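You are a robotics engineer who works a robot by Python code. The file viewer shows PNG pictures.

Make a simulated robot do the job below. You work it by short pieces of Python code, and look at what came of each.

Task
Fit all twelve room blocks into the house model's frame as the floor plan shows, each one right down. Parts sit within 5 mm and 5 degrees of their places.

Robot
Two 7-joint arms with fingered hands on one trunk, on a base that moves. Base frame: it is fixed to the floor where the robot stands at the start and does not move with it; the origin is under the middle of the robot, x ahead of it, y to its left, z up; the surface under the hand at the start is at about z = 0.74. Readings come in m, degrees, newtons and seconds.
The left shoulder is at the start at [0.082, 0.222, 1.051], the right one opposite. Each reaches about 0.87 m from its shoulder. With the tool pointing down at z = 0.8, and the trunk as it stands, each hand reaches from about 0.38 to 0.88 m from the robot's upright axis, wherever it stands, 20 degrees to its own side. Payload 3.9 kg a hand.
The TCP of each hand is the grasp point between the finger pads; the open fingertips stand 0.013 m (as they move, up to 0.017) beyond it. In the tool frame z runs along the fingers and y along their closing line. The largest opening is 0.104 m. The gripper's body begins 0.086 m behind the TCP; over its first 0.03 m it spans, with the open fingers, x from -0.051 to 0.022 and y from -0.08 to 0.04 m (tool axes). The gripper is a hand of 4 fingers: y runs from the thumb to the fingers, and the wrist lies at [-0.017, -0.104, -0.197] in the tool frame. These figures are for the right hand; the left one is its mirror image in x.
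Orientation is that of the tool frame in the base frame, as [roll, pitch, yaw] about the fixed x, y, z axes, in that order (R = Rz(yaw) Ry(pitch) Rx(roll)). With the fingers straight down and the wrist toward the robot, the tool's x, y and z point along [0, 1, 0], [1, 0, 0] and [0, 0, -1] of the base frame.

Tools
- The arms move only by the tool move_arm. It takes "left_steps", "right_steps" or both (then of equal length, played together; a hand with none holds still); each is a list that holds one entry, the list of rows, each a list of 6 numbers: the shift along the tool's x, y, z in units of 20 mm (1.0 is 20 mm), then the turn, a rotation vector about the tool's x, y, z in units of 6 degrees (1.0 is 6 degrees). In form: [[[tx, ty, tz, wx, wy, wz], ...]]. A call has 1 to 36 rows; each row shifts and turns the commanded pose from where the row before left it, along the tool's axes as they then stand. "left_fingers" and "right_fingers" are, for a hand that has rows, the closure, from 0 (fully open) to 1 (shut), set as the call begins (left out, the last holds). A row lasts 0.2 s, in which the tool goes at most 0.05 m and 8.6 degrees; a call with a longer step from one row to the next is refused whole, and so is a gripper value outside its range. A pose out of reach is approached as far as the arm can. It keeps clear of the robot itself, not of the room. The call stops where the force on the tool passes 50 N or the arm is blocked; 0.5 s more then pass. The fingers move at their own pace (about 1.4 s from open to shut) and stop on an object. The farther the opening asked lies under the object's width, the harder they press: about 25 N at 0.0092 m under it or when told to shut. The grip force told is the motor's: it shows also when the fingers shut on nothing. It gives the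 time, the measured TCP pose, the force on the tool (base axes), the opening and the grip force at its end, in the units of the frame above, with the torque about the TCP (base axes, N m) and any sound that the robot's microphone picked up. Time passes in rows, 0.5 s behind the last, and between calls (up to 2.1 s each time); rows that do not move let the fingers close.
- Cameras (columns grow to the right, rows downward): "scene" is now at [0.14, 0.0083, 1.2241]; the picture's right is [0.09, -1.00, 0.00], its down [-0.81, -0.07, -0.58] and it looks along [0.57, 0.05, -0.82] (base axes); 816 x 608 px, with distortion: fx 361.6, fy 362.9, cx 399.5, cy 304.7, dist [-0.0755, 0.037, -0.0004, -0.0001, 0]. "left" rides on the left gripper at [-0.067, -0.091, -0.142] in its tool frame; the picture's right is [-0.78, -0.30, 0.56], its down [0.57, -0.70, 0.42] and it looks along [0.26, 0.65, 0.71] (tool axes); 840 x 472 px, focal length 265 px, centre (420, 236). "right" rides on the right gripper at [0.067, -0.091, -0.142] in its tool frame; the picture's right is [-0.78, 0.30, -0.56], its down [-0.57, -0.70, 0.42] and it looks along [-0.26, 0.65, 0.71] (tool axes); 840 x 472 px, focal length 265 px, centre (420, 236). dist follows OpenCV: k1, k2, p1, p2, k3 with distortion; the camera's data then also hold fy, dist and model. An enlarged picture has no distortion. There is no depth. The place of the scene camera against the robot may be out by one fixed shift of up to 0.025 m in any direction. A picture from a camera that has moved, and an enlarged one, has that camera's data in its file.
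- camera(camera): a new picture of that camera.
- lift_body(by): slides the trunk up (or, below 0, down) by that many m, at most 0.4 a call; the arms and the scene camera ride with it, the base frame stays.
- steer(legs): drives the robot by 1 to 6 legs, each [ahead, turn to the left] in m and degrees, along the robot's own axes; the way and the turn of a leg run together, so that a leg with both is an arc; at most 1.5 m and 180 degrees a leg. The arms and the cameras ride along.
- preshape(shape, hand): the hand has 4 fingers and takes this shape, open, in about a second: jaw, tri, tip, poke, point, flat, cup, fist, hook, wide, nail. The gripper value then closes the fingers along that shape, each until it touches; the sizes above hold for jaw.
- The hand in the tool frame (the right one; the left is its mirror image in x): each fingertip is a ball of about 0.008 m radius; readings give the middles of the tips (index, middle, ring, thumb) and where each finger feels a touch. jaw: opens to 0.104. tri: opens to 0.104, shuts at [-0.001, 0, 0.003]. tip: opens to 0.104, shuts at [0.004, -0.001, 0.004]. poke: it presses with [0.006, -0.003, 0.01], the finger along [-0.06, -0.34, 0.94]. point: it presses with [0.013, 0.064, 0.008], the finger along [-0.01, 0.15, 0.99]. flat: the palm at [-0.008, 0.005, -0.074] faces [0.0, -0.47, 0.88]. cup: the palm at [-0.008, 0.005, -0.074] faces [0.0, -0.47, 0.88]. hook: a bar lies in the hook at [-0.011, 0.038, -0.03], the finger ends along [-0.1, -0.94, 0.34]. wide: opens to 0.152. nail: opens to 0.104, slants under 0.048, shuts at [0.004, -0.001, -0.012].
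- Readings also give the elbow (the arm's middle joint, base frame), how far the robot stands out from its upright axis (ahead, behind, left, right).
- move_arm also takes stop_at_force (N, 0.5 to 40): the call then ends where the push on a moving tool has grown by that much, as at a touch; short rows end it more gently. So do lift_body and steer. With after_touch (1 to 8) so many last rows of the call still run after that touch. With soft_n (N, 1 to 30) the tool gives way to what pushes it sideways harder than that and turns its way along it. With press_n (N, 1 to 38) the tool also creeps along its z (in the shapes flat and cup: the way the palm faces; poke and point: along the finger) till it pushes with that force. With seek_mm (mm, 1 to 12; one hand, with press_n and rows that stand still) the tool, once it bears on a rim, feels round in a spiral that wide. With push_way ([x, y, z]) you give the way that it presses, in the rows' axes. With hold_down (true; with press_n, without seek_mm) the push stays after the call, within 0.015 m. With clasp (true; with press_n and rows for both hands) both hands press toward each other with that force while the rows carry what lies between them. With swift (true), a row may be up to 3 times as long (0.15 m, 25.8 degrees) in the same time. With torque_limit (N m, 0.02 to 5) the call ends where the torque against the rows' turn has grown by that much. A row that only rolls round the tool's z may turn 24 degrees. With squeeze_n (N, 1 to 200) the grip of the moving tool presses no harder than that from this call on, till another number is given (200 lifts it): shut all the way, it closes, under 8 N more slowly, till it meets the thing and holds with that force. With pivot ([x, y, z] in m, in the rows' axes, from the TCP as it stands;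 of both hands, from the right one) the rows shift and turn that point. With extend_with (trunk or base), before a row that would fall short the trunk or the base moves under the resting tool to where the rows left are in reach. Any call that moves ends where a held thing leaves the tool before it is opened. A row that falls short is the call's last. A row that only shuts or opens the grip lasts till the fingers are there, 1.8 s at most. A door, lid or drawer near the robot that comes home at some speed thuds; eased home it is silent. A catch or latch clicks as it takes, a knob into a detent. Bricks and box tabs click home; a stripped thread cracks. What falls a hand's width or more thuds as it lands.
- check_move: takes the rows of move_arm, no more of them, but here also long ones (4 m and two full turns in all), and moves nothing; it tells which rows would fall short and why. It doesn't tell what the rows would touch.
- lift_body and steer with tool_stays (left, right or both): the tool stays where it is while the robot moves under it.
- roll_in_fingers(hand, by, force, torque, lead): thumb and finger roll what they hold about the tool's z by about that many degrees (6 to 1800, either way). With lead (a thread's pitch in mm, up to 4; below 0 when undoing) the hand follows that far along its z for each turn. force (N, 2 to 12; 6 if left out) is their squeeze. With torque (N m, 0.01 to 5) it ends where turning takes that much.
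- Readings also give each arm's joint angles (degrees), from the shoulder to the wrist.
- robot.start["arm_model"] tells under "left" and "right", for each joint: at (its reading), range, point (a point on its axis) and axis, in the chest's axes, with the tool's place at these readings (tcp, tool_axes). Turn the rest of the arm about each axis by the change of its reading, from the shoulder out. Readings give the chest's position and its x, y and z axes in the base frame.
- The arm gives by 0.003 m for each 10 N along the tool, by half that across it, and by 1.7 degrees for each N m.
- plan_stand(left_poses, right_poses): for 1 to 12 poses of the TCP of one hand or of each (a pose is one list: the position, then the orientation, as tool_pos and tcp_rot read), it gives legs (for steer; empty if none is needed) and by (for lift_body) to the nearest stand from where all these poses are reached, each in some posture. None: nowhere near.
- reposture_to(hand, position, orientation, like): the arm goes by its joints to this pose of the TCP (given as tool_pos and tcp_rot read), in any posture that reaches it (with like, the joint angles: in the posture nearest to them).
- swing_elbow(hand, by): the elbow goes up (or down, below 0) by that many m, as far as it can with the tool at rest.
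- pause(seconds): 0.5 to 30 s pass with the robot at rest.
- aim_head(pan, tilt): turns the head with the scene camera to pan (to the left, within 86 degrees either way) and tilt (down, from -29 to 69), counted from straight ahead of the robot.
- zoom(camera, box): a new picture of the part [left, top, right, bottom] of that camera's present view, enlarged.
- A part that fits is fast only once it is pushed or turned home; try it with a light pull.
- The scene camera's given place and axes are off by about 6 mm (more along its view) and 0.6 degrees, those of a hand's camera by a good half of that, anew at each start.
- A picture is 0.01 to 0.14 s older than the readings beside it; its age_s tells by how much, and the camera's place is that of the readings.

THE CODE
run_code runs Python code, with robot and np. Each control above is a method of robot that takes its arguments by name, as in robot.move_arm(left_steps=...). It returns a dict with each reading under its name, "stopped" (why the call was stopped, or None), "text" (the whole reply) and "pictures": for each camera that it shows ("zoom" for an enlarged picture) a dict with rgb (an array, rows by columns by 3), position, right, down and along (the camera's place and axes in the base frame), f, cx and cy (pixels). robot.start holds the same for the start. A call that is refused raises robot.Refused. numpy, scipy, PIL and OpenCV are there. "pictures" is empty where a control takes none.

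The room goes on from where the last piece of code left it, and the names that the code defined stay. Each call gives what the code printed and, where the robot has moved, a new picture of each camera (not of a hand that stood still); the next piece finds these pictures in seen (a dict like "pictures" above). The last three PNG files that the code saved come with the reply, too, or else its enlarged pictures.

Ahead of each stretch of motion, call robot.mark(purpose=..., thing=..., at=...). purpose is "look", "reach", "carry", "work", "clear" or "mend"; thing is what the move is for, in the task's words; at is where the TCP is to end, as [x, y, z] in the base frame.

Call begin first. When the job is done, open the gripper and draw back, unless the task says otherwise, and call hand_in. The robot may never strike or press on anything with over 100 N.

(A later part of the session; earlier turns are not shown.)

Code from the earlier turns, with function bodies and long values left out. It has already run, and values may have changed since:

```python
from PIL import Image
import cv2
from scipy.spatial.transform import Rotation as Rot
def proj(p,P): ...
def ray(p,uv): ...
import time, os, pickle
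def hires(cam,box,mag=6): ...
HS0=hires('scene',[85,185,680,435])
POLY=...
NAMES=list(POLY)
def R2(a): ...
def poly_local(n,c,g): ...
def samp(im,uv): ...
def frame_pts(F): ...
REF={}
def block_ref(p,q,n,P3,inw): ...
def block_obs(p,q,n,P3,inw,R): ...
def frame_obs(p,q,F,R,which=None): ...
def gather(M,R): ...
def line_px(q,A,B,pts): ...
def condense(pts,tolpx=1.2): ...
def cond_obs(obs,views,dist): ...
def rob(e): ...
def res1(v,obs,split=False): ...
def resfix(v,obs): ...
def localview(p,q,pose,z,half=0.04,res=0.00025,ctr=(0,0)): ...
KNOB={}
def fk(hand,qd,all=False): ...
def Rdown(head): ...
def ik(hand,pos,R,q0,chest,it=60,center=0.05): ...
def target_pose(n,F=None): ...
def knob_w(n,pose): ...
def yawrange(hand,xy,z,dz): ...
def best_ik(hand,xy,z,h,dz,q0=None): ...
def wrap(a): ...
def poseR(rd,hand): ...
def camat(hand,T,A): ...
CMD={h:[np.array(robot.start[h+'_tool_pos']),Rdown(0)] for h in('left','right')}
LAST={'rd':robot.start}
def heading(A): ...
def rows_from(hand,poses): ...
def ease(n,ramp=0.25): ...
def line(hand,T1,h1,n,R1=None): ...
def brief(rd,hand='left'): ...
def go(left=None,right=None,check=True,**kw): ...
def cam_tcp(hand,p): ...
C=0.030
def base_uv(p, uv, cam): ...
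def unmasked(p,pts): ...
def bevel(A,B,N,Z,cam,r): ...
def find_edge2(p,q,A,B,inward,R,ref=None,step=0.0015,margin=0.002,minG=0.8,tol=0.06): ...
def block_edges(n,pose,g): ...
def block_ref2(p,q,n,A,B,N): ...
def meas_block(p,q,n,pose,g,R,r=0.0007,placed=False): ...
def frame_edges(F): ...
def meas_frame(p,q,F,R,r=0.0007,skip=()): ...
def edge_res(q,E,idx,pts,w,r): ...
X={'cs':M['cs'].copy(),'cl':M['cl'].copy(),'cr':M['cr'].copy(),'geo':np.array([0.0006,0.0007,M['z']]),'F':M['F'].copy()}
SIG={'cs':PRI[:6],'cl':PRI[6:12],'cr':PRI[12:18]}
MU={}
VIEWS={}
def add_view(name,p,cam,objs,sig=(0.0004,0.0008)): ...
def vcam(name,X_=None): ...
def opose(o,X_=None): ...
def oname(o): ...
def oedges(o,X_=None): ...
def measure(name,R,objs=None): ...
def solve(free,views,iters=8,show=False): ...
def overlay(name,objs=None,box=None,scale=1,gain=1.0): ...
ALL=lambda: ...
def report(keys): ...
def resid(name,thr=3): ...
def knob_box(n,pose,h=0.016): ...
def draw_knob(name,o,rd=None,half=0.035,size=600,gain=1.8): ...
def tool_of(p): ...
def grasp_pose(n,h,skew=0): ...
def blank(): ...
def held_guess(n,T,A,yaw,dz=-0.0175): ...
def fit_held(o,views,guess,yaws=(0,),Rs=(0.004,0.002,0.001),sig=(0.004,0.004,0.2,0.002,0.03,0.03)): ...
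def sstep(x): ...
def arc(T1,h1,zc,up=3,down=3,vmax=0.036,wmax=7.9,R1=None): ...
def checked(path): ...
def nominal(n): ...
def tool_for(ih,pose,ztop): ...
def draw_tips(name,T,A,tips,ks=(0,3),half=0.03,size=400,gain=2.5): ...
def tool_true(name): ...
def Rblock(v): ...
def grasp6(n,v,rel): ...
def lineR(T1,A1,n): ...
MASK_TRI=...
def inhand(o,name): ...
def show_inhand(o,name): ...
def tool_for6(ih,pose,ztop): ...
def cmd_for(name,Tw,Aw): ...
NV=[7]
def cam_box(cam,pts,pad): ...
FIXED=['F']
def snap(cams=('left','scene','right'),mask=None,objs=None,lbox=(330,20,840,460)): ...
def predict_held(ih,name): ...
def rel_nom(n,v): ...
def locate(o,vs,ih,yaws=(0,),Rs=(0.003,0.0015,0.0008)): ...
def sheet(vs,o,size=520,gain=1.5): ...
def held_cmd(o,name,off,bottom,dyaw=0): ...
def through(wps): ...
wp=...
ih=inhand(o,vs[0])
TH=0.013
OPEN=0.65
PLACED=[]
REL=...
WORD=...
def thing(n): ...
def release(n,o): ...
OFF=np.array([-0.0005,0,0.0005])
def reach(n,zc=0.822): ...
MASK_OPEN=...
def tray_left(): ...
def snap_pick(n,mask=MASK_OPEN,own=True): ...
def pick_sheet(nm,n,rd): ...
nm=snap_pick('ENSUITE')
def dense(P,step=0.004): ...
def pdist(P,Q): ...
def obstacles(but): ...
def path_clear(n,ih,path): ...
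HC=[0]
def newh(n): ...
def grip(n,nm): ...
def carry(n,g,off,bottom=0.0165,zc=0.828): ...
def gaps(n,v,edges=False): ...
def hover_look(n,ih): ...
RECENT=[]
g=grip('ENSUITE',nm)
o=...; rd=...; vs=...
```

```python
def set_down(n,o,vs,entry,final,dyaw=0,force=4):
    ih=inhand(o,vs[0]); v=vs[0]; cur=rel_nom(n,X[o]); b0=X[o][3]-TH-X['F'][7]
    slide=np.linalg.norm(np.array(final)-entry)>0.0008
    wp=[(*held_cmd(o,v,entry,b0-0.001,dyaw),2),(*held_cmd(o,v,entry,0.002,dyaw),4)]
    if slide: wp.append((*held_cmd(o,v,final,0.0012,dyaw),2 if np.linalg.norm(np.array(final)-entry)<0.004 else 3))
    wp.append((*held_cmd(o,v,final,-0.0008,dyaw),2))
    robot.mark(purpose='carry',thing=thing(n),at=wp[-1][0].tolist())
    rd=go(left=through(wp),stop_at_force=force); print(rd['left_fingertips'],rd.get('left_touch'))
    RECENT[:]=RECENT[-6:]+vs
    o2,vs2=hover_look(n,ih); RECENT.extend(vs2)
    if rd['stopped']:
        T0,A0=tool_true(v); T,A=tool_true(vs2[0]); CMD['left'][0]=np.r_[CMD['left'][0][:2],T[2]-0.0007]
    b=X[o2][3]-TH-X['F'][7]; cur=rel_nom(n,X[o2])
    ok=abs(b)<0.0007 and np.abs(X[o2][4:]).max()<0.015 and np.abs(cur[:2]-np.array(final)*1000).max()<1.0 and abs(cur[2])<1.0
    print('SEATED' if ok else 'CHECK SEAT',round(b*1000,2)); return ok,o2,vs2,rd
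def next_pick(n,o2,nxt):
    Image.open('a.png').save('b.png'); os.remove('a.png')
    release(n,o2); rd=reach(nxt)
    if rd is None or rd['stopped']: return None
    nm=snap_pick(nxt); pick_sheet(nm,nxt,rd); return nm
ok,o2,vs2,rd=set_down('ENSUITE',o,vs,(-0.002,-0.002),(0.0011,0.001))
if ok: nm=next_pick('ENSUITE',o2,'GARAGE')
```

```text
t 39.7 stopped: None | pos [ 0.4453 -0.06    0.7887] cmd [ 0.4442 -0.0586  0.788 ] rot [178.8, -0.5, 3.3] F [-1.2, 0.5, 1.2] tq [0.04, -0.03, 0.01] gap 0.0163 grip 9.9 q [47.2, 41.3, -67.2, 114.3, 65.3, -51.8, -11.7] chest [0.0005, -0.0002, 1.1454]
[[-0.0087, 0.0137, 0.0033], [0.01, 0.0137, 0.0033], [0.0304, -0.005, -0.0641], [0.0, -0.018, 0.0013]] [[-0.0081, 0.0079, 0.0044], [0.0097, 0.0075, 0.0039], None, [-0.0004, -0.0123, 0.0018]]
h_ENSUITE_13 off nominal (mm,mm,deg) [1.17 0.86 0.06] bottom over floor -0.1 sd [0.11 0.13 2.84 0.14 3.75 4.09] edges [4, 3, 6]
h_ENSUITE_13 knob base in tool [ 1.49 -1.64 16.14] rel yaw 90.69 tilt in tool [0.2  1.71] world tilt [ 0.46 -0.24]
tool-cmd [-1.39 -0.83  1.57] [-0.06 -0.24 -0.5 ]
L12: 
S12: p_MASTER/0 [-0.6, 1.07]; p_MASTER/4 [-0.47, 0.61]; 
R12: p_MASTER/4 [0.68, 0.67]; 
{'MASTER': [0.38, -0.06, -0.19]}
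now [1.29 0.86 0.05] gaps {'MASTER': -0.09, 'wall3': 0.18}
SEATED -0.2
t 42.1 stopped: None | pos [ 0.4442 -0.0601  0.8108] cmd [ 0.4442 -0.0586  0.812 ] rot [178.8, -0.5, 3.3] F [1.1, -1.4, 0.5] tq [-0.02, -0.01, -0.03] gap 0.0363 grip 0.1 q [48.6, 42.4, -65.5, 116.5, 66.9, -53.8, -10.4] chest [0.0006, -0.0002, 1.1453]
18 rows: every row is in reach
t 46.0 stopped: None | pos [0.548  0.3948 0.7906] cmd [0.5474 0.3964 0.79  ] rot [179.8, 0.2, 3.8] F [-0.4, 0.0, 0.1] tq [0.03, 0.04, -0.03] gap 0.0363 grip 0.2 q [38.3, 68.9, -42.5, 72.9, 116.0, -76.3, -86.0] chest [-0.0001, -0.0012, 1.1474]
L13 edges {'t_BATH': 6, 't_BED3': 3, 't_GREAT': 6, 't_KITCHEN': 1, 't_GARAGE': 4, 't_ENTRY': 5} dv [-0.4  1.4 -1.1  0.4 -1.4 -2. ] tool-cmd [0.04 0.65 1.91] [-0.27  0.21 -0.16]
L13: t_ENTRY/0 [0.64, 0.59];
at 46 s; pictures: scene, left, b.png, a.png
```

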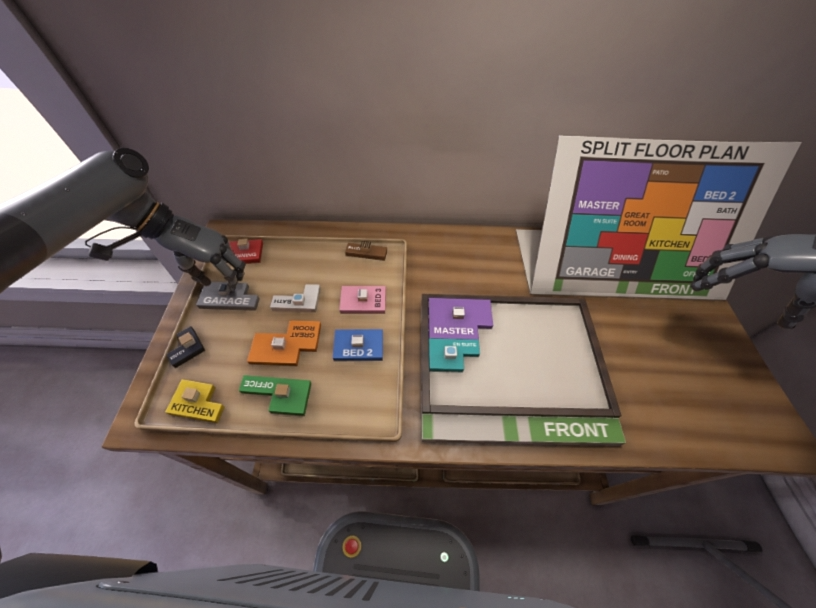

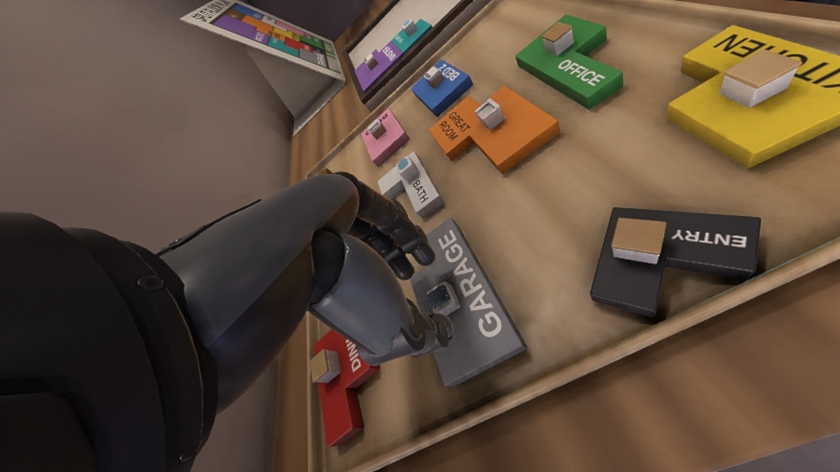

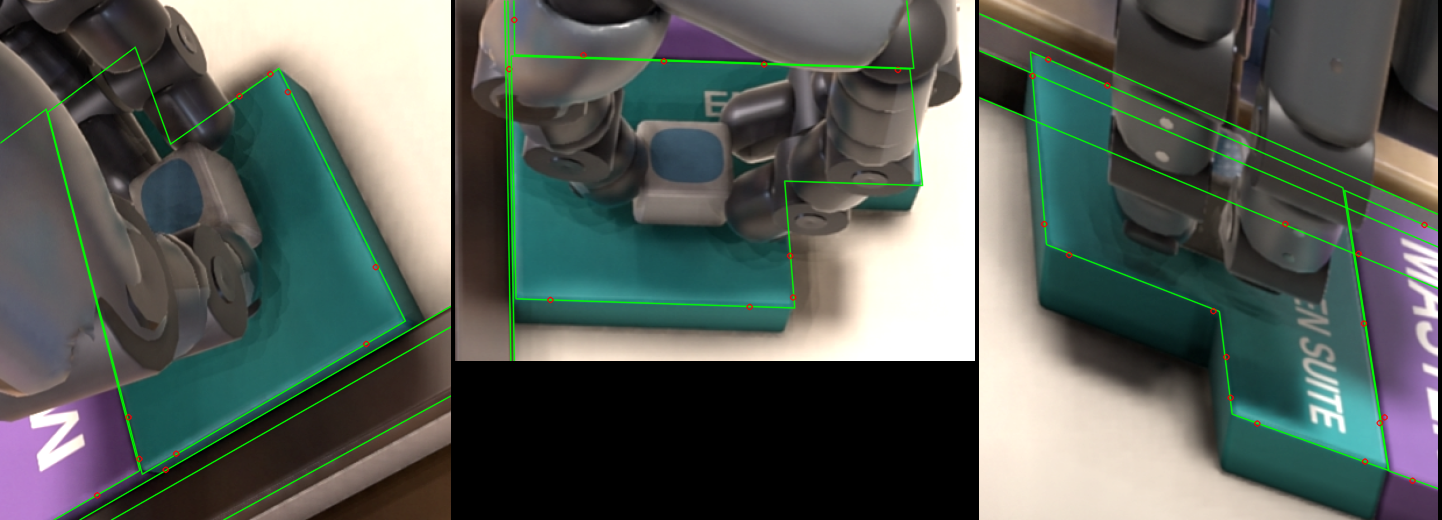

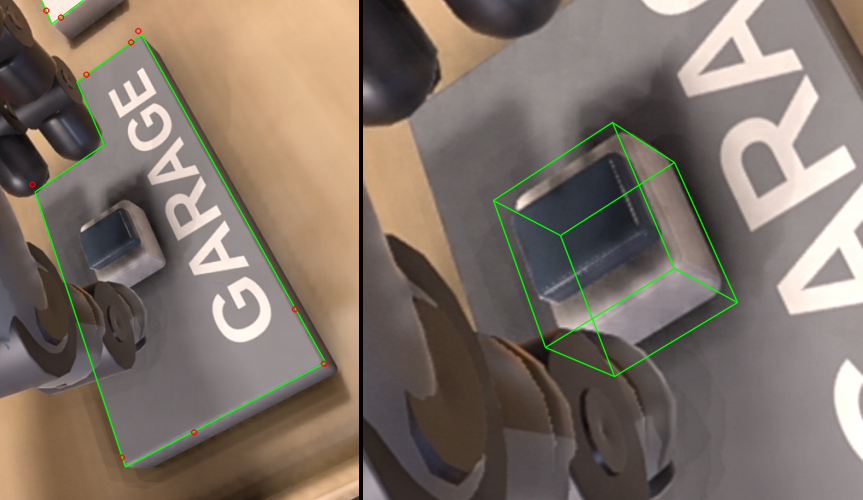

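```python
GZ=0.0132
g=grip('GARAGE',nm); GZ=0.0145
overlay(g['view'],[g['o']],scale=600,gain=1.6).save('a.png')
```

```text
t 47.7 stopped: stopped in row 3 (left hand): the force on the tool changed by as much as was asked; the commanded pose now lies on the row's line, as far along as the tool got | pos [0.5485 0.395  0.7718] cmd [0.5468 0.3958 0.7695] rot [-179.7, -0.2, 3.7] F [0.8, 0.0, 0.9] tq [-0.02, 0.0, -0.02] gap 0.0368 grip 0.1 q [37.4, 67.2, -43.0, 71.8, 114.5, -74.8, -87.2] chest [-0.0003, -0.0013, 1.1474]
Traceback (most recent call last):
  File "code35", line 4, in <module>
    overlay(g['view'],[g['o']],scale=600,gain=1.6).save('a.png')
            ~^^^^^^^^
TypeError: 'NoneType' object is not subscriptable
at 48 s; pictures: scene, left
```

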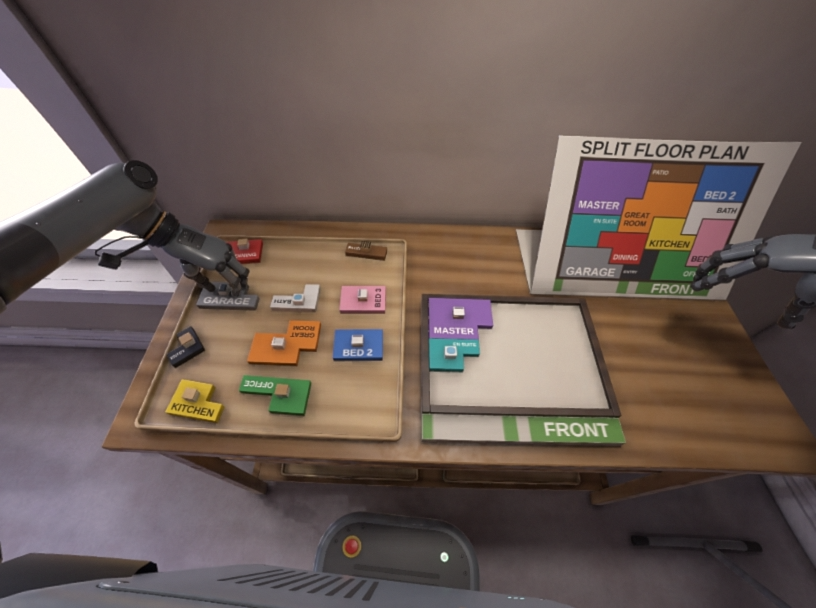

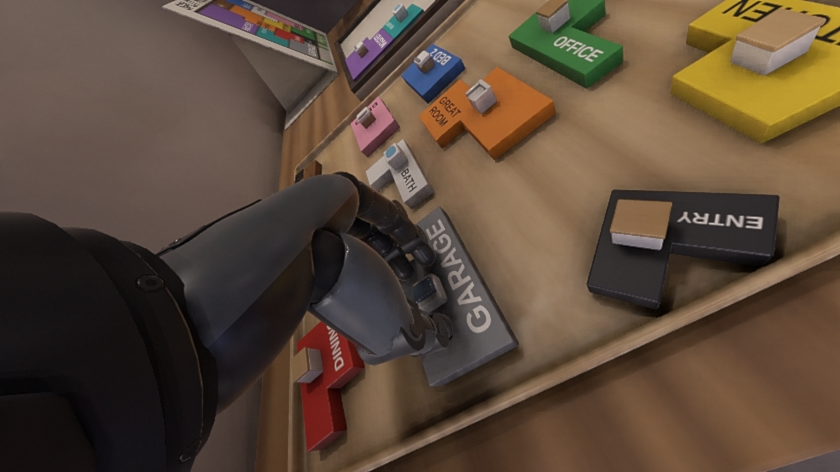

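```python
def close(n,dz=0.0):
    Tn=CMD['left'][0]+[0,0,dz]
    rd=go(left=[(Tn,CMD['left'][1])]*3,left_fingers=1.0,squeeze_n=10); print(rd['left_fingertips'],rd.get('left_touch'),rd.get('left_mean force'))
    n2=snap_pick(n,MASK_TRI,own=False); o=newh(n)
    fit_held(o,[n2],opose('t_'+n),yaws=(0,-3,3),Rs=(0.003,0.0015,0.0008),sig=(0.003,0.003,0.1,0.0005,0.01,0.01)); solve([o,'v_'+n2],[n2]); show_inhand(o,n2)
    t=rd.get('left_touch') or [None]*4; ih=inhand(o,n2); k=ih[0]+ih[1]@np.r_[KNOB[n],0]
    ok=all(t[i] is not None for i in(0,1,3)) and 0.011<rd['left_finger_gap']<0.021 and abs(k[0]-0.001)<0.003
    print('grip ok' if ok else 'CHECK GRIP'); return dict(ok=ok,o=o,view=n2,ih=ih,rd=rd)
def grip(n,nm):
    G,AG=grasp6(n,opose('t_'+n),REL[n]); Tg,Ag=cmd_for(nm,G,AG)
    robot.mark(purpose='reach',thing=thing(n),at=G.tolist())
    rd=go(left=lineR(Tg,Ag,3),stop_at_force=4)
    if rd['stopped']: return None
    return close(n)
GZ=0.0150
CMD['left'][0]=CMD['left'][0]+[0,0,0.0009]
g=close('GARAGE',0.0005)
overlay(g['view'],[g['o']],scale=600,gain=1.6).save('a.png')
```

```text
t 49.8 stopped: None | pos [0.5472 0.3945 0.7732] cmd [0.5468 0.3958 0.7709] rot [-179.7, -0.2, 3.7] F [-0.1, -1.0, 0.7] tq [-0.02, 0.05, 0.03] gap 0.0124 grip 10.0 q [37.2, 67.4, -42.9, 72.0, 114.7, -74.8, -87.2] chest [-0.0002, -0.0014, 1.1474]
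[[-0.0087, 0.0139, 0.0048], [0.0107, 0.0128, 0.0034], [0.0302, -0.006, -0.0619], [-0.0012, -0.0178, 0.0035]] [[-0.0089, 0.01, 0.0065], [0.0088, 0.0078, 0.0036], None, [-0.0002, -0.0118, 0.0029]] [0.28, -0.74, 1.06]
L14 edges {'t_PATIO': 3, 't_BATH': 6, 't_BED3': 3, 't_GREAT': 4, 't_ENTRY': 5} dv [ 0.1  1.6 -1.8  0.4  1.2  1. ] tool-cmd [-0.45  1.61  2.08] [-0.01  0.12 -0.35]
L14: 
h_GARAGE_14 knob base in tool [ 1.74 -2.7  14.38] rel yaw 90.21 tilt in tool [-0.14  0.03] world tilt [ 0.27 -0.21]
grip ok
at 50 s; pictures: scene, left, a.png
```

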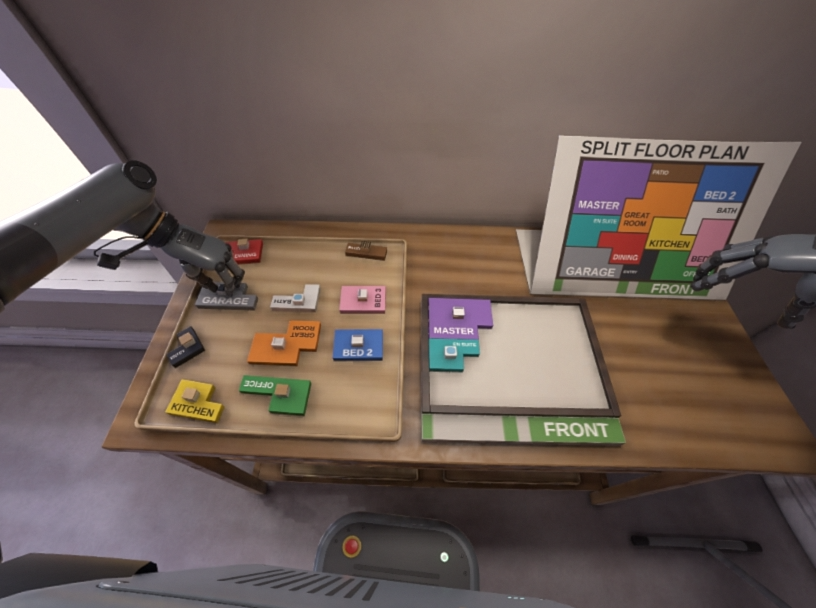

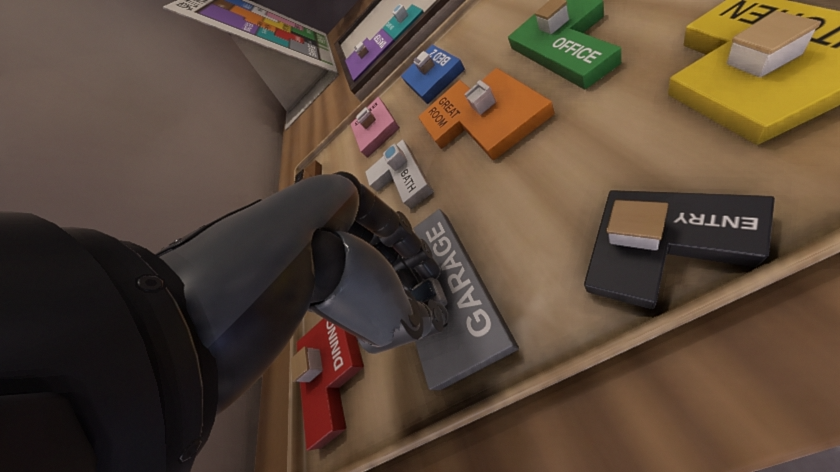

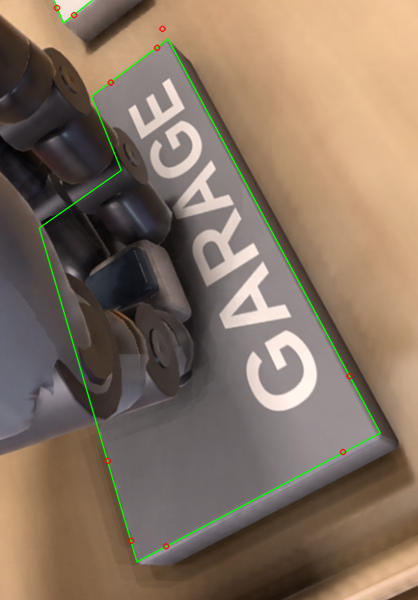

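```python
OFF=np.array([-0.0008,0,0.0008])
rd=carry('GARAGE',g,(0.0009,-0.003))
if rd and not rd['stopped']: o,vs=hover_look('GARAGE',g['ih'])
```

```text
clear (np.float64(0.00344133806815472), 'ENSUITE', 21)
22 rows: every row is in reach
t 54.6 stopped: None | pos [ 0.3925 -0.0841  0.8055] cmd [ 0.3928 -0.0813  0.8036] rot [179.9, 0.2, 3.7] F [-0.2, 0.7, -1.4] tq [-0.01, 0.02, 0.02] gap 0.0125 grip 10.3 q [44.9, 39.1, -68.5, 121.8, 56.5, -56.6, -1.3] chest [0.0008, -0.0005, 1.1488]
[[-0.0084, 0.0129, 0.0047], [0.0107, 0.0128, 0.0034], [0.0298, -0.0039, -0.0654], [-0.0012, -0.0178, 0.0035]] [[-0.0078, 0.008, 0.0039], [0.0087, 0.0078, 0.0038], None, [0.0003, -0.0126, 0.0035]]
h_GARAGE_15 off nominal (mm,mm,deg) [ 0.07 -2.99  0.14] bottom over floor 17.95 sd [0.13 0.12 2.09 0.29 4.83 6.33] edges [4, 4, 5]
h_GARAGE_15 knob base in tool [ 1.77 -3.48 13.81] rel yaw 90.41 tilt in tool [-2.6   0.62] world tilt [ 0.43 -2.24]
tool-cmd [-1.56 -0.73  1.99] [-0.35  0.32 -0.08]
L15: p_MASTER/4 [0.73, 0.57]; 
S15: F/3 [0.68, 0.49]; 
R15: p_MASTER/4 [0.59, 0.38]; 
{'MASTER': [0.48, -0.04, -0.25], 'ENSUITE': [1.13, 0.84, -0.16]}
now [ 0.03 -2.99  0.14] gaps {'ENSUITE': 2.04, 'wall2': 0.97, 'wall3': 3.98}
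at 55 s; pictures: scene, left, a.png
```

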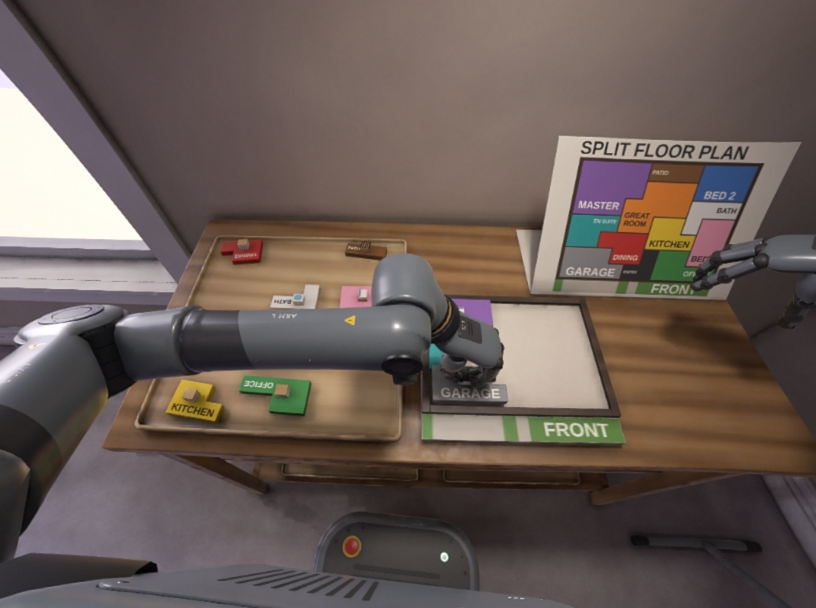

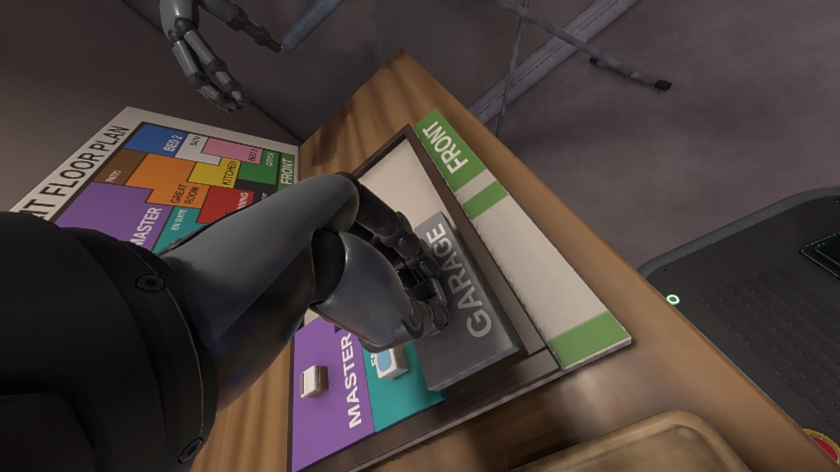

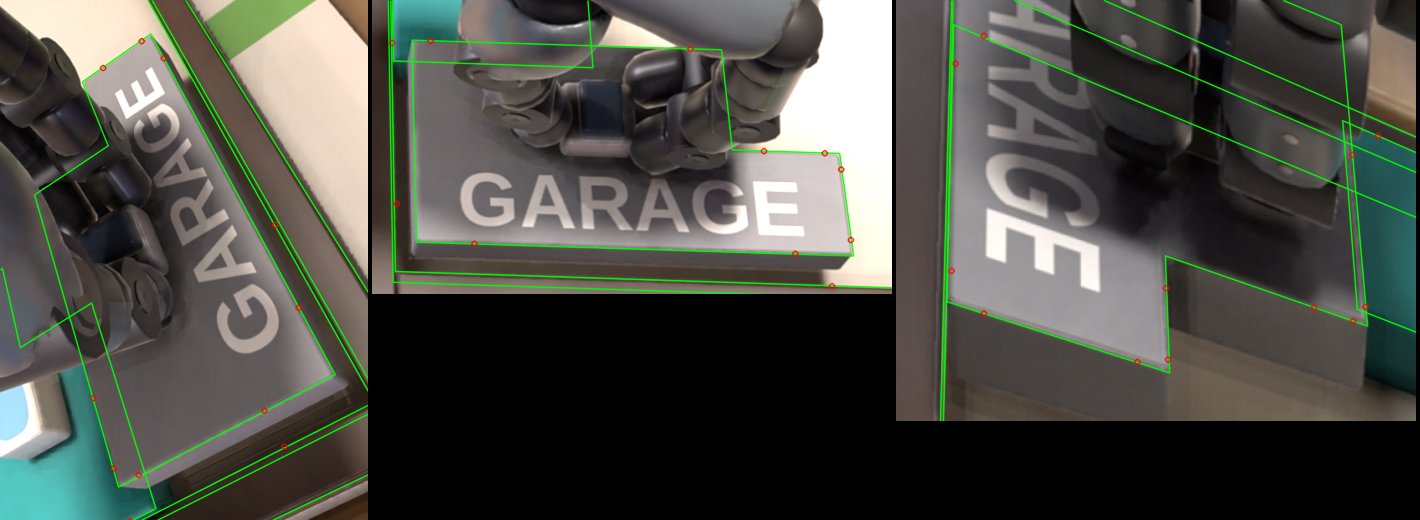

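```python
_meas_block=meas_block
EXTRA=[]
def meas_block(p,q,n,pose,g,R,r=0.0007,placed=False):
    o=_meas_block(p,q,n,pose,g,R,r,placed)
    if abs(pose[3]-X['zp'][0])<0.003 and pose[1]<-0.02:
        A,B,N,Z=block_edges(n,pose,g); a=bevel(A,B,N,Z,q['position'],r)[1]
        others=[(block_edges(m,np.r_[nominal(m),0,0,0],0)[0][:,:2]*1000).astype(np.float32) for m in PLACED+EXTRA if m!=n]
        def covered(i):
            P=(A[i]+(B[i]-A[i])*np.linspace(.1,.9,7)[:,None]+N[i]*0.008)[:,:2]*1000
            return np.mean([any(cv2.pointPolygonTest(Q,(float(u),float(v)),False)>0 for Q in others) for u,v in P])
        o=[(i,pts,w*(0.3 if a[i]>0 and covered(i)>0.3 else 1)) for i,pts,w in o]
    return o
ok,o2,vs2,rd=set_down('GARAGE',o,vs,(0.0005,-0.002),(-0.0007,0.001))
if ok: nm=next_pick('GARAGE',o2,'DINING')
```

```text
t 57.3 stopped: stopped in row 10 (left hand): the force on the tool changed by as much as was asked; the commanded pose now lies on the row's line, as far along as the tool got | pos [ 0.3927 -0.0794  0.7876] cmd [ 0.3924 -0.0773  0.7847] rot [179.7, 2.4, 3.3] F [-0.4, 0.1, 1.0] tq [-0.03, 0.0, 0.06] gap 0.0124 grip 10.4 q [44.0, 38.9, -69.0, 119.2, 58.9, -55.0, -4.1] chest [0.0007, -0.0005, 1.1488]
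[[-0.0071, 0.0129, 0.0037], [0.0107, 0.0128, 0.0034], [0.0298, -0.0039, -0.0654], [-0.0012, -0.0178, 0.0035]] [[-0.0079, 0.0079, 0.003], [0.0101, 0.0081, 0.0037], None, [0.0003, -0.0128, 0.0031]]
h_GARAGE_16 off nominal (mm,mm,deg) [ 0.09  0.45 -0.74] bottom over floor -0.39 sd [0.12 0.11 1.94 0.26 4.32 5.9 ] edges [4, 4, 5]
h_GARAGE_16 knob base in tool [ 2.1  -3.64 13.93] rel yaw 89.83 tilt in tool [-2.66  0.04] world tilt [-0.34 -0.15]
tool-cmd [-1.05 -1.54  2.49] [-0.12  0.27 -0.22]
L16: F/2 [0.25, -1.18]; 
S16: p_ENSUITE/4 [0.82, 0.28]; 
R16: 
{'MASTER': [0.5, -0.02, -0.21], 'ENSUITE': [1.24, 0.9, -0.18]}
now [ 0.15  0.48 -0.75] gaps {'ENSUITE': 1.5, 'wall2': 0.35, 'wall3': 0.23}
SEATED -0.38
t 59.8 stopped: None | pos [ 0.3921 -0.0776  0.812 ] cmd [ 0.3924 -0.0773  0.8105] rot [179.7, 2.4, 3.3] F [0.0, 0.0, 0.0] tq [0.03, -0.02, 0.01] gap 0.0368 grip 0.1 q [45.5, 40.1, -67.1, 121.9, 60.9, -57.1, -2.8] chest [0.0007, -0.0005, 1.1488]
21 rows: every row is in reach
t 64.4 stopped: None | pos [0.6754 0.3975 0.7914] cmd [0.6745 0.3994 0.7894] rot [-179.9, -0.3, 101.4] F [0.0, -0.4, 0.0] tq [0.0, -0.03, 0.01] gap 0.0368 grip 0.0 q [33.1, 58.8, -42.4, 82.2, 41.5, -51.0, 44.8] chest [0.0004, 0.0006, 1.1496]
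L17 edges {'t_DINING': 3} dv [-2.   0.4 -0.1  0.  -1.4  0.8] tool-cmd [-0.89  0.22  3.12] [ 0.33  0.05 -0.46]
L17:
at 64 s; pictures: scene, left, b.png, a.png
```

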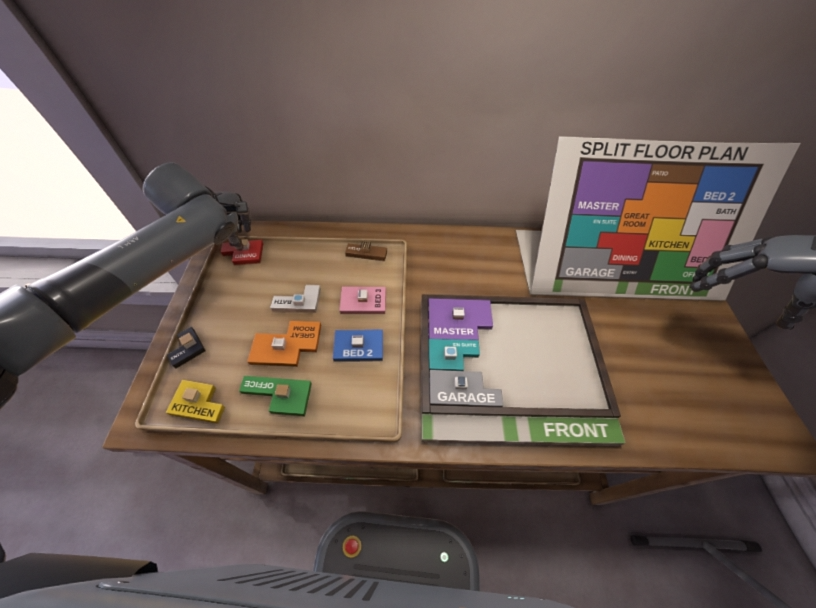

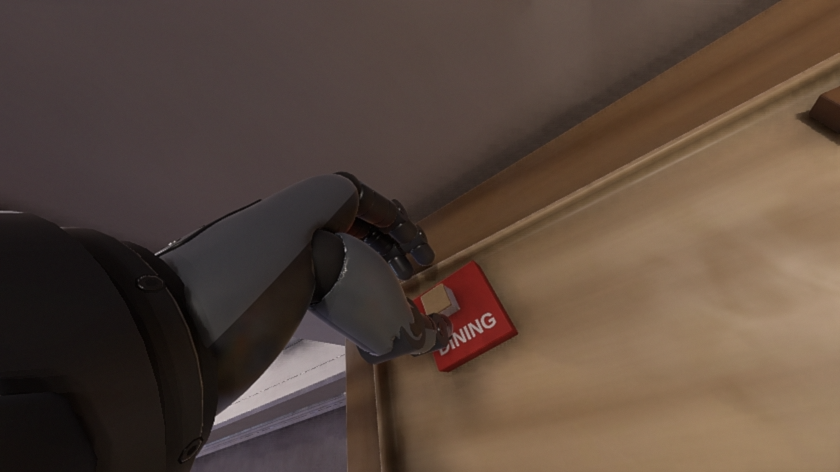

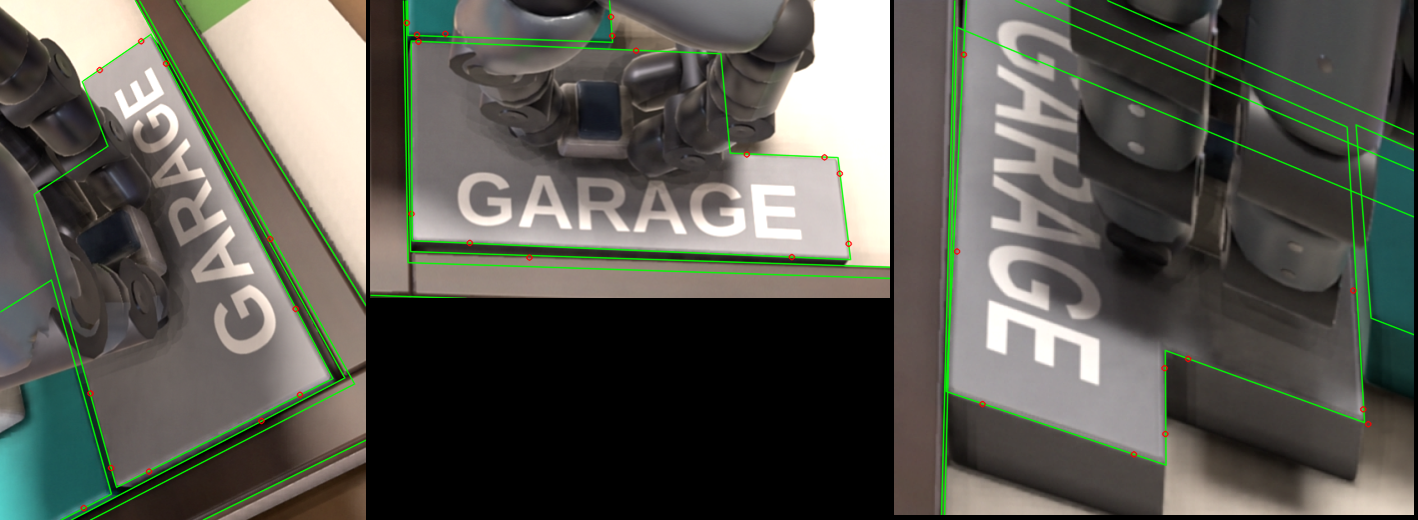

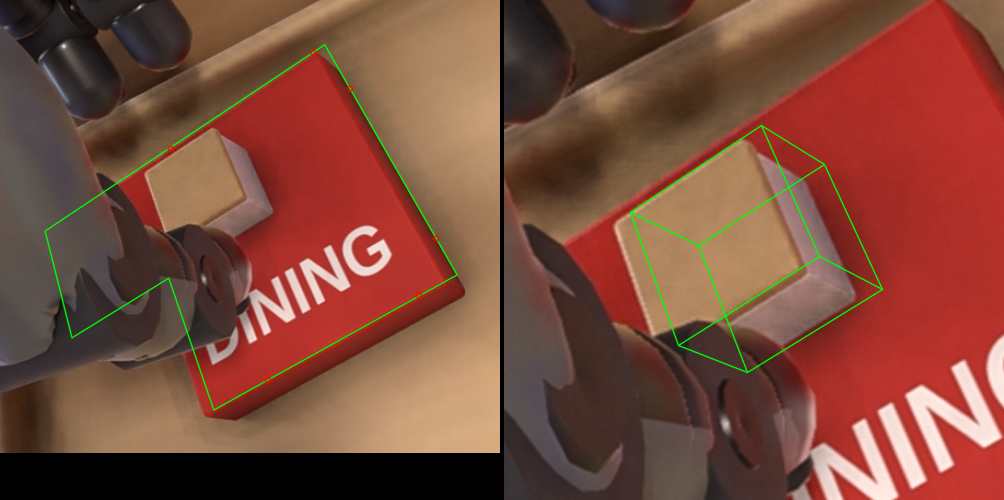

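```python
_meas_fine=_meas_block
def _meas_block(p,q,n,pose,g,R,r=0.0007,placed=False):
    if R<0.002 or placed: return _meas_fine(p,q,n,pose,g,R,r,placed)
    # coarse pass: the block's whole outline (far top edges, near lower edges)
    A,B,N,Z=block_edges(n,pose,g); ref=block_ref2(p,q,n,A,B,N)
    if ref is None: return []
    sh,a=bevel(A,B,N,Z,q['position'],r); o=[]
    for i in range(len(A)):
        d=np.linalg.norm((A[i]+B[i])/2-q['position'])
        if a[i]<=0: pts=find_edge2(p,q,A[i]+sh[i],B[i]+sh[i],-N[i],R,ref=ref,tol=0.07)
        else:
            pts=find_edge2(p,q,A[i]-Z[i]*TH,B[i]-Z[i]*TH,-N[i],R,ref=None,minG=1.5)
            if len(pts):
                rr=ray(q,pts); t=((A[i]-Z[i]*TH-q['position'])@Z[i])/(rr@Z[i]); pts=proj(q,q['position']+rr*t[:,None]+Z[i]*TH)
        if len(pts)<5: continue
        c=condense(pts,max(1.0,0.00025*q['f']/d))
        if c is None or c[1]<5 or c[1]<0.4*len(pts): continue
        o.append((i,c[0],(1 if a[i]<=0 else 0.4)*min(1,c[1]/14)**.5/np.hypot(0.00012/d,0.5/q['f'])))
    return o
X['v_'+nm]=np.zeros(6)
for R in(0.003,0.0012,0.0008):
    measure(nm,R); solve(['v_'+nm],[nm],iters=5)
T,A=tool_true(nm); print((X['v_'+nm]*1000).round(1),(T-CMD['left'][0])*1000,VIEWS[nm]['obs']['t_DINING'][0]); resid(nm,2)
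pick_sheet(nm,'DINING',rd)
```

```text
[-0.3 -0.8 -0.5  0.7 -0.4  0. ] [-0.3436 -2.0366  2.9078] [0 1 2]
L17:
at 64 s; pictures: a.png
```

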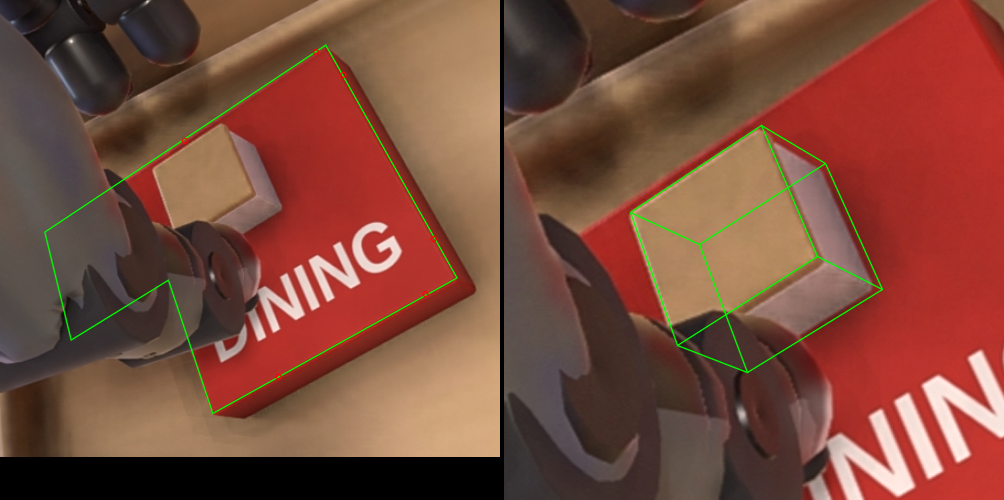

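```python
def survey(show=True):
    vs=snap(('scene','right')); fr=['p_'+m for m in PLACED]
    for m in PLACED: MU['p_'+m]=X['p_'+m].copy(); SIG['p_'+m]=np.array([0.0004,0.0004,0.008])
    for R in(0.0012,0.0008):
        for v in vs: measure(v,R)
        solve(fr+['v_'+v for v in vs],vs,iters=5)
    RECENT[:]=vs
    for m in PLACED: MU['p_'+m]=X['p_'+m].copy()
    print({m:rel_nom(m,X['p_'+m]).tolist() for m in PLACED})
    if show:
        for v in vs: resid(v)
    return vs
def pose_at(n,off,dyaw=0):
    tp=nominal(n); tp[:2]+=R2(tp[2])@np.array(off); return np.r_[tp[:2],tp[2]+np.radians(dyaw),X['zp'][0],0,0]
sv=survey()
for off in((0.0005,-0.003),(-0.0007,0.001)): print(off,gaps('DINING',pose_at('DINING',off)))
g=grip('DINING',nm)
if g and g['ok']:
    rd=carry('DINING',g,(0.0008,-0.003))
    if rd and not rd['stopped']: o,vs=hover_look('DINING',g['ih'])
elif g: overlay(g['view'],[g['o']],scale=700,gain=1.6).save('a.png')
```

```text
{'MASTER': [0.43, -0.3, -0.08], 'ENSUITE': [1.25, 0.44, -0.03], 'GARAGE': [0.08, 0.17, -0.63]}
S18: 
R18: 
(0.0005, -0.003) {'ENSUITE': 1.7, 'GARAGE': 1.51}
(-0.0007, 0.001) {'ENSUITE': 0.42, 'GARAGE': -0.2}
t 65.5 stopped: None | pos [0.6759 0.399  0.7713] cmd [0.6741 0.4014 0.7703] rot [-179.8, 0.2, 101.8] F [-0.6, 0.5, 0.2] tq [-0.01, 0.05, 0.02] gap 0.0368 grip 0.0 q [32.7, 56.9, -42.9, 79.3, 40.6, -48.8, 44.8] chest [0.0003, 0.0005, 1.1496]
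t 67.4 stopped: None | pos [0.6749 0.3991 0.7714] cmd [0.6741 0.4014 0.7703] rot [-179.9, 0.2, 101.8] F [1.0, 0.4, 2.5] tq [0.0, -0.01, -0.05] gap 0.012 grip 9.8 q [32.5, 57.0, -42.9, 79.5, 40.4, -48.8, 44.9] chest [0.0001, 0.0003, 1.1496]
[[-0.0079, 0.0131, 0.003], [0.0111, 0.0116, 0.0036], [0.0298, -0.0064, -0.0588], [0.0002, -0.0172, 0.0028]] [[-0.0075, 0.007, 0.0046], [0.0101, 0.0067, 0.0033], None, [0.0001, -0.0115, 0.0033]] [-0.21, 0.04, 1.41]
L19 edges {} dv [0. 0. 0. 0. 0. 0.] tool-cmd [ 1.13 -1.2   2.24] [ 0.08  0.12 -0.51]
L19: 
Traceback (most recent call last):
  File "code40", line 18, in <module>
    g=grip('DINING',nm)
  File "code36", line 15, in grip
    return close(n)
  File "code36", line 6, in close
    fit_held(o,[n2],opose('t_'+n),yaws=(0,-3,3),Rs=(0.003,0.0015,0.0008),sig=(0.003,0.003,0.1,0.0005,0.01,0.01)); solve([o,'v_'+n2],[n2]); show_inhand(o,n2)
    ~~~~~~~~^^^^^^^^^^^^^^^^^^^^^^^^^^^^^^^^^^^^^^^^^^^^^^^^^^^^^^^^^^^^^^^^^^^^^^^^^^^^^^^^^^^^^^^^^^^^^^^^^^^^
  File "code23", line 28, in fit_held
    X[o]=best[1]; MU[o]=best[2]
         ~~~~^^^
TypeError: 'NoneType' object is not subscriptable
at 67 s; pictures: scene, left, 361_zoom.png, 362_zoom.png, 363_zoom.png
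```

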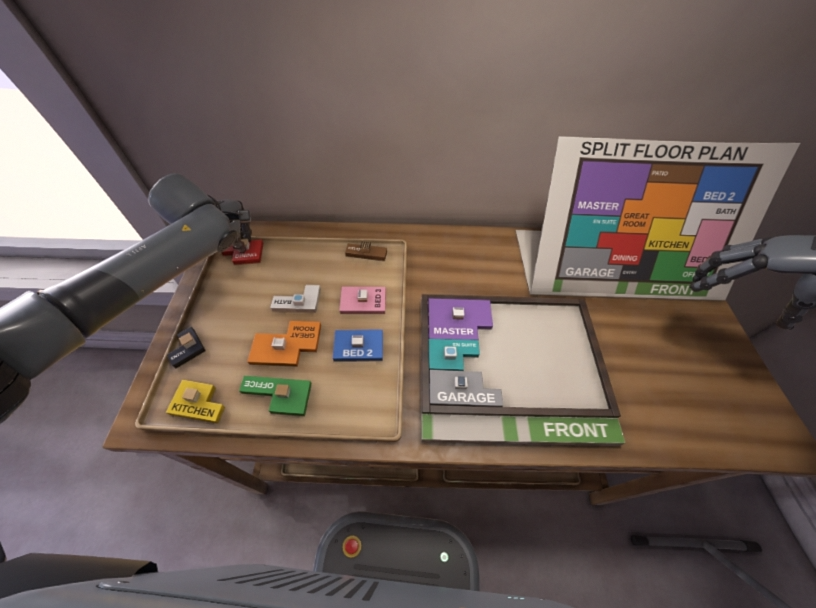

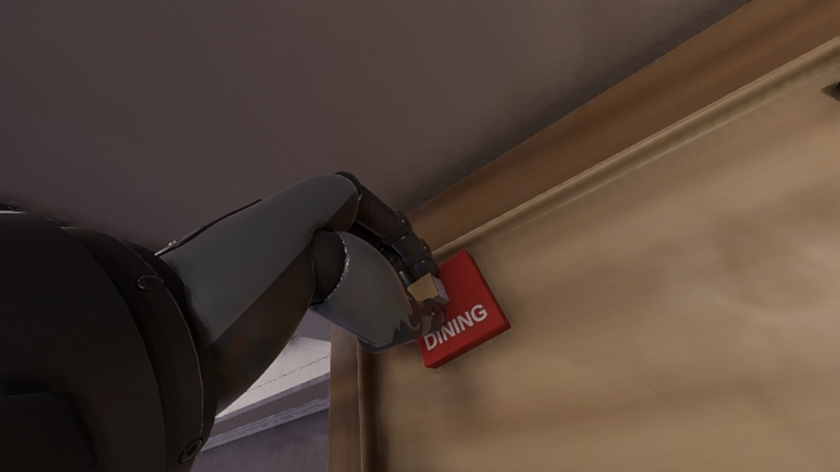

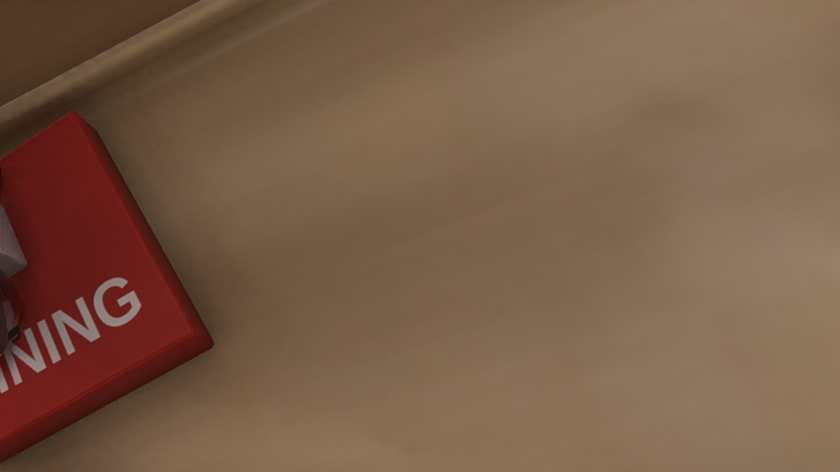

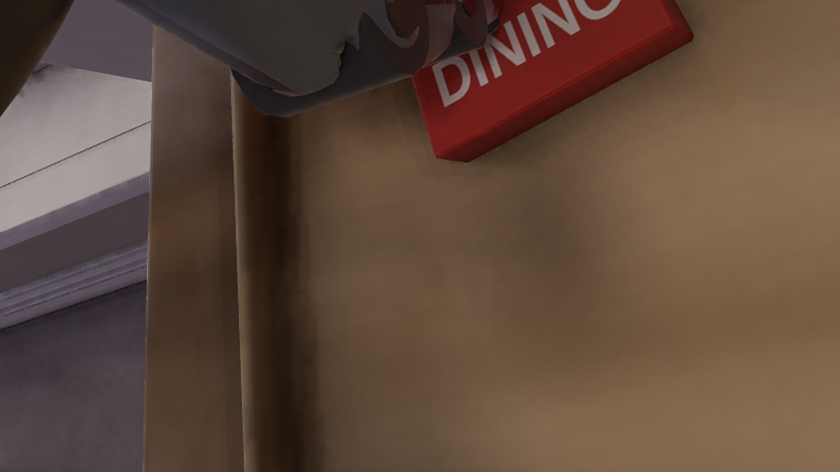

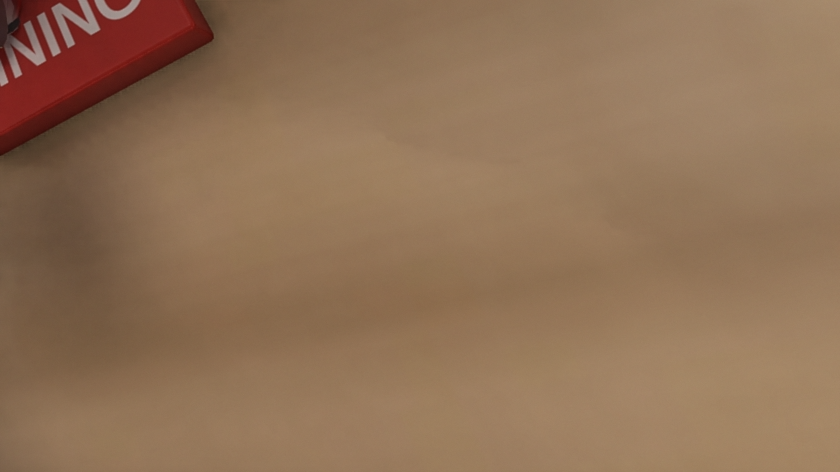

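```python
q=vcam('L19'); A_,B_,N_2,Z_=oedges('t_DINING')
print(samp(VIEWS['L19']['p']['rgb'],proj(q,np.array([A_[1]-N_2[0]*0.006-N_2[1]*0.006,A_[2]-N_2[1]*0.004-N_2[2]*0.004]))))
q=vcam('S0'); print(samp(HS0['rgb'],proj(q,np.array([A_[1]-N_2[0]*0.006-N_2[1]*0.006,A_[2]-N_2[1]*0.004-N_2[2]*0.004]))))
REF['DINING']=np.array([140,42,41.])
def after_close(n,n2,rd):
    o=newh(n)
    fit_held(o,[n2],opose('t_'+n),yaws=(0,-3,3),Rs=(0.003,0.0012,0.0008),sig=(0.003,0.003,0.1,0.0005,0.01,0.01)); solve([o,'v_'+n2],[n2]); show_inhand(o,n2)
    t=rd.get('left_touch') or [None]*4; ih=inhand(o,n2); k=ih[0]+ih[1]@np.r_[KNOB[n],0]
    ok=all(t[i] is not None for i in(0,1,3)) and 0.010<rd['left_finger_gap']<0.021 and abs(k[0]-0.001)<0.003
    print('grip ok' if ok else 'CHECK GRIP'); return dict(ok=ok,o=o,view=n2,ih=ih,rd=rd)
def close(n,dz=0.0):
    blank()
    rd=go(left=[(CMD['left'][0]+[0,0,dz],CMD['left'][1])]*3,left_fingers=1.0,squeeze_n=10); print(rd['left_fingertips'],rd.get('left_touch'),rd.get('left_mean force'))
    return after_close(n,snap_pick(n,MASK_TRI,own=False),rd)
g=after_close('DINING','L19',LAST['rd'])
if g['ok']:
    rd=carry('DINING',g,(0.0008,-0.003))
    if rd and not rd['stopped']: o,vs=hover_look('DINING',g['ih'])
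else: overlay(g['view'],[g['o']],scale=700,gain=1.6).save('a.png')
```

```text
[[102.  26.  21.]
 [115.  33.  29.]]
[[143.  50.  48.]
 [154.  56.  53.]]
h_DINING_18 knob base in tool [ 0.7  -1.34 14.28] rel yaw 0.07 tilt in tool [-0.38  0.47] world tilt [0.1  0.62]
grip ok
clear (np.float64(0.0030643001413791504), 'ENSUITE', 25)
26 rows: every row is in reach
t 72.9 stopped: None | pos [ 0.4335 -0.142   0.8036] cmd [ 0.434  -0.1409  0.8034] rot [180.0, 0.2, 93.6] F [0.3, -0.3, -0.3] tq [0.02, 0.02, 0.03] gap 0.011 grip 9.9 q [43.5, 7.8, -76.2, 101.2, 6.0, -100.3, 91.7] chest [0.0004, 0.0002, 1.1492]
[[-0.0079, 0.0131, 0.003], [0.0111, 0.0116, 0.0036], [0.0308, -0.0047, -0.0636], [0.0002, -0.0172, 0.0028]] [[-0.0083, 0.0075, 0.0038], [0.0096, 0.0058, 0.0048], None, [0.0, -0.0111, 0.0032]]
h_DINING_19 off nominal (mm,mm,deg) [-0.89 -6.45  1.58] bottom over floor 17.17 sd [0.1  0.14 2.39 0.15 2.63 3.92] edges [4, 4, 4]
h_DINING_19 knob base in tool [ 0.   -2.83 12.98] rel yaw 1.8 tilt in tool [ 0.29 -0.1 ] world tilt [-0.25 -0.32]
tool-cmd [-0.78 -2.59  0.29] [ 0.03 -0.2  -0.14]
L20: F/2 [0.71, 0.34]; p_GARAGE/1 [0.76, -0.05]; h_DINING_19/1 [0.66, 0.59]; 
S20: p_GARAGE/2 [-0.21, 0.88]; 
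R20: 
{'MASTER': [0.35, -0.28, -0.06], 'ENSUITE': [1.16, 0.43, -0.05], 'GARAGE': [0.05, 0.2, -0.65]}
now [-0.92 -6.41  1.61] gaps {'ENSUITE': 3.8, 'GARAGE': -1.26}
at 73 s; pictures: scene, left, a.png
```

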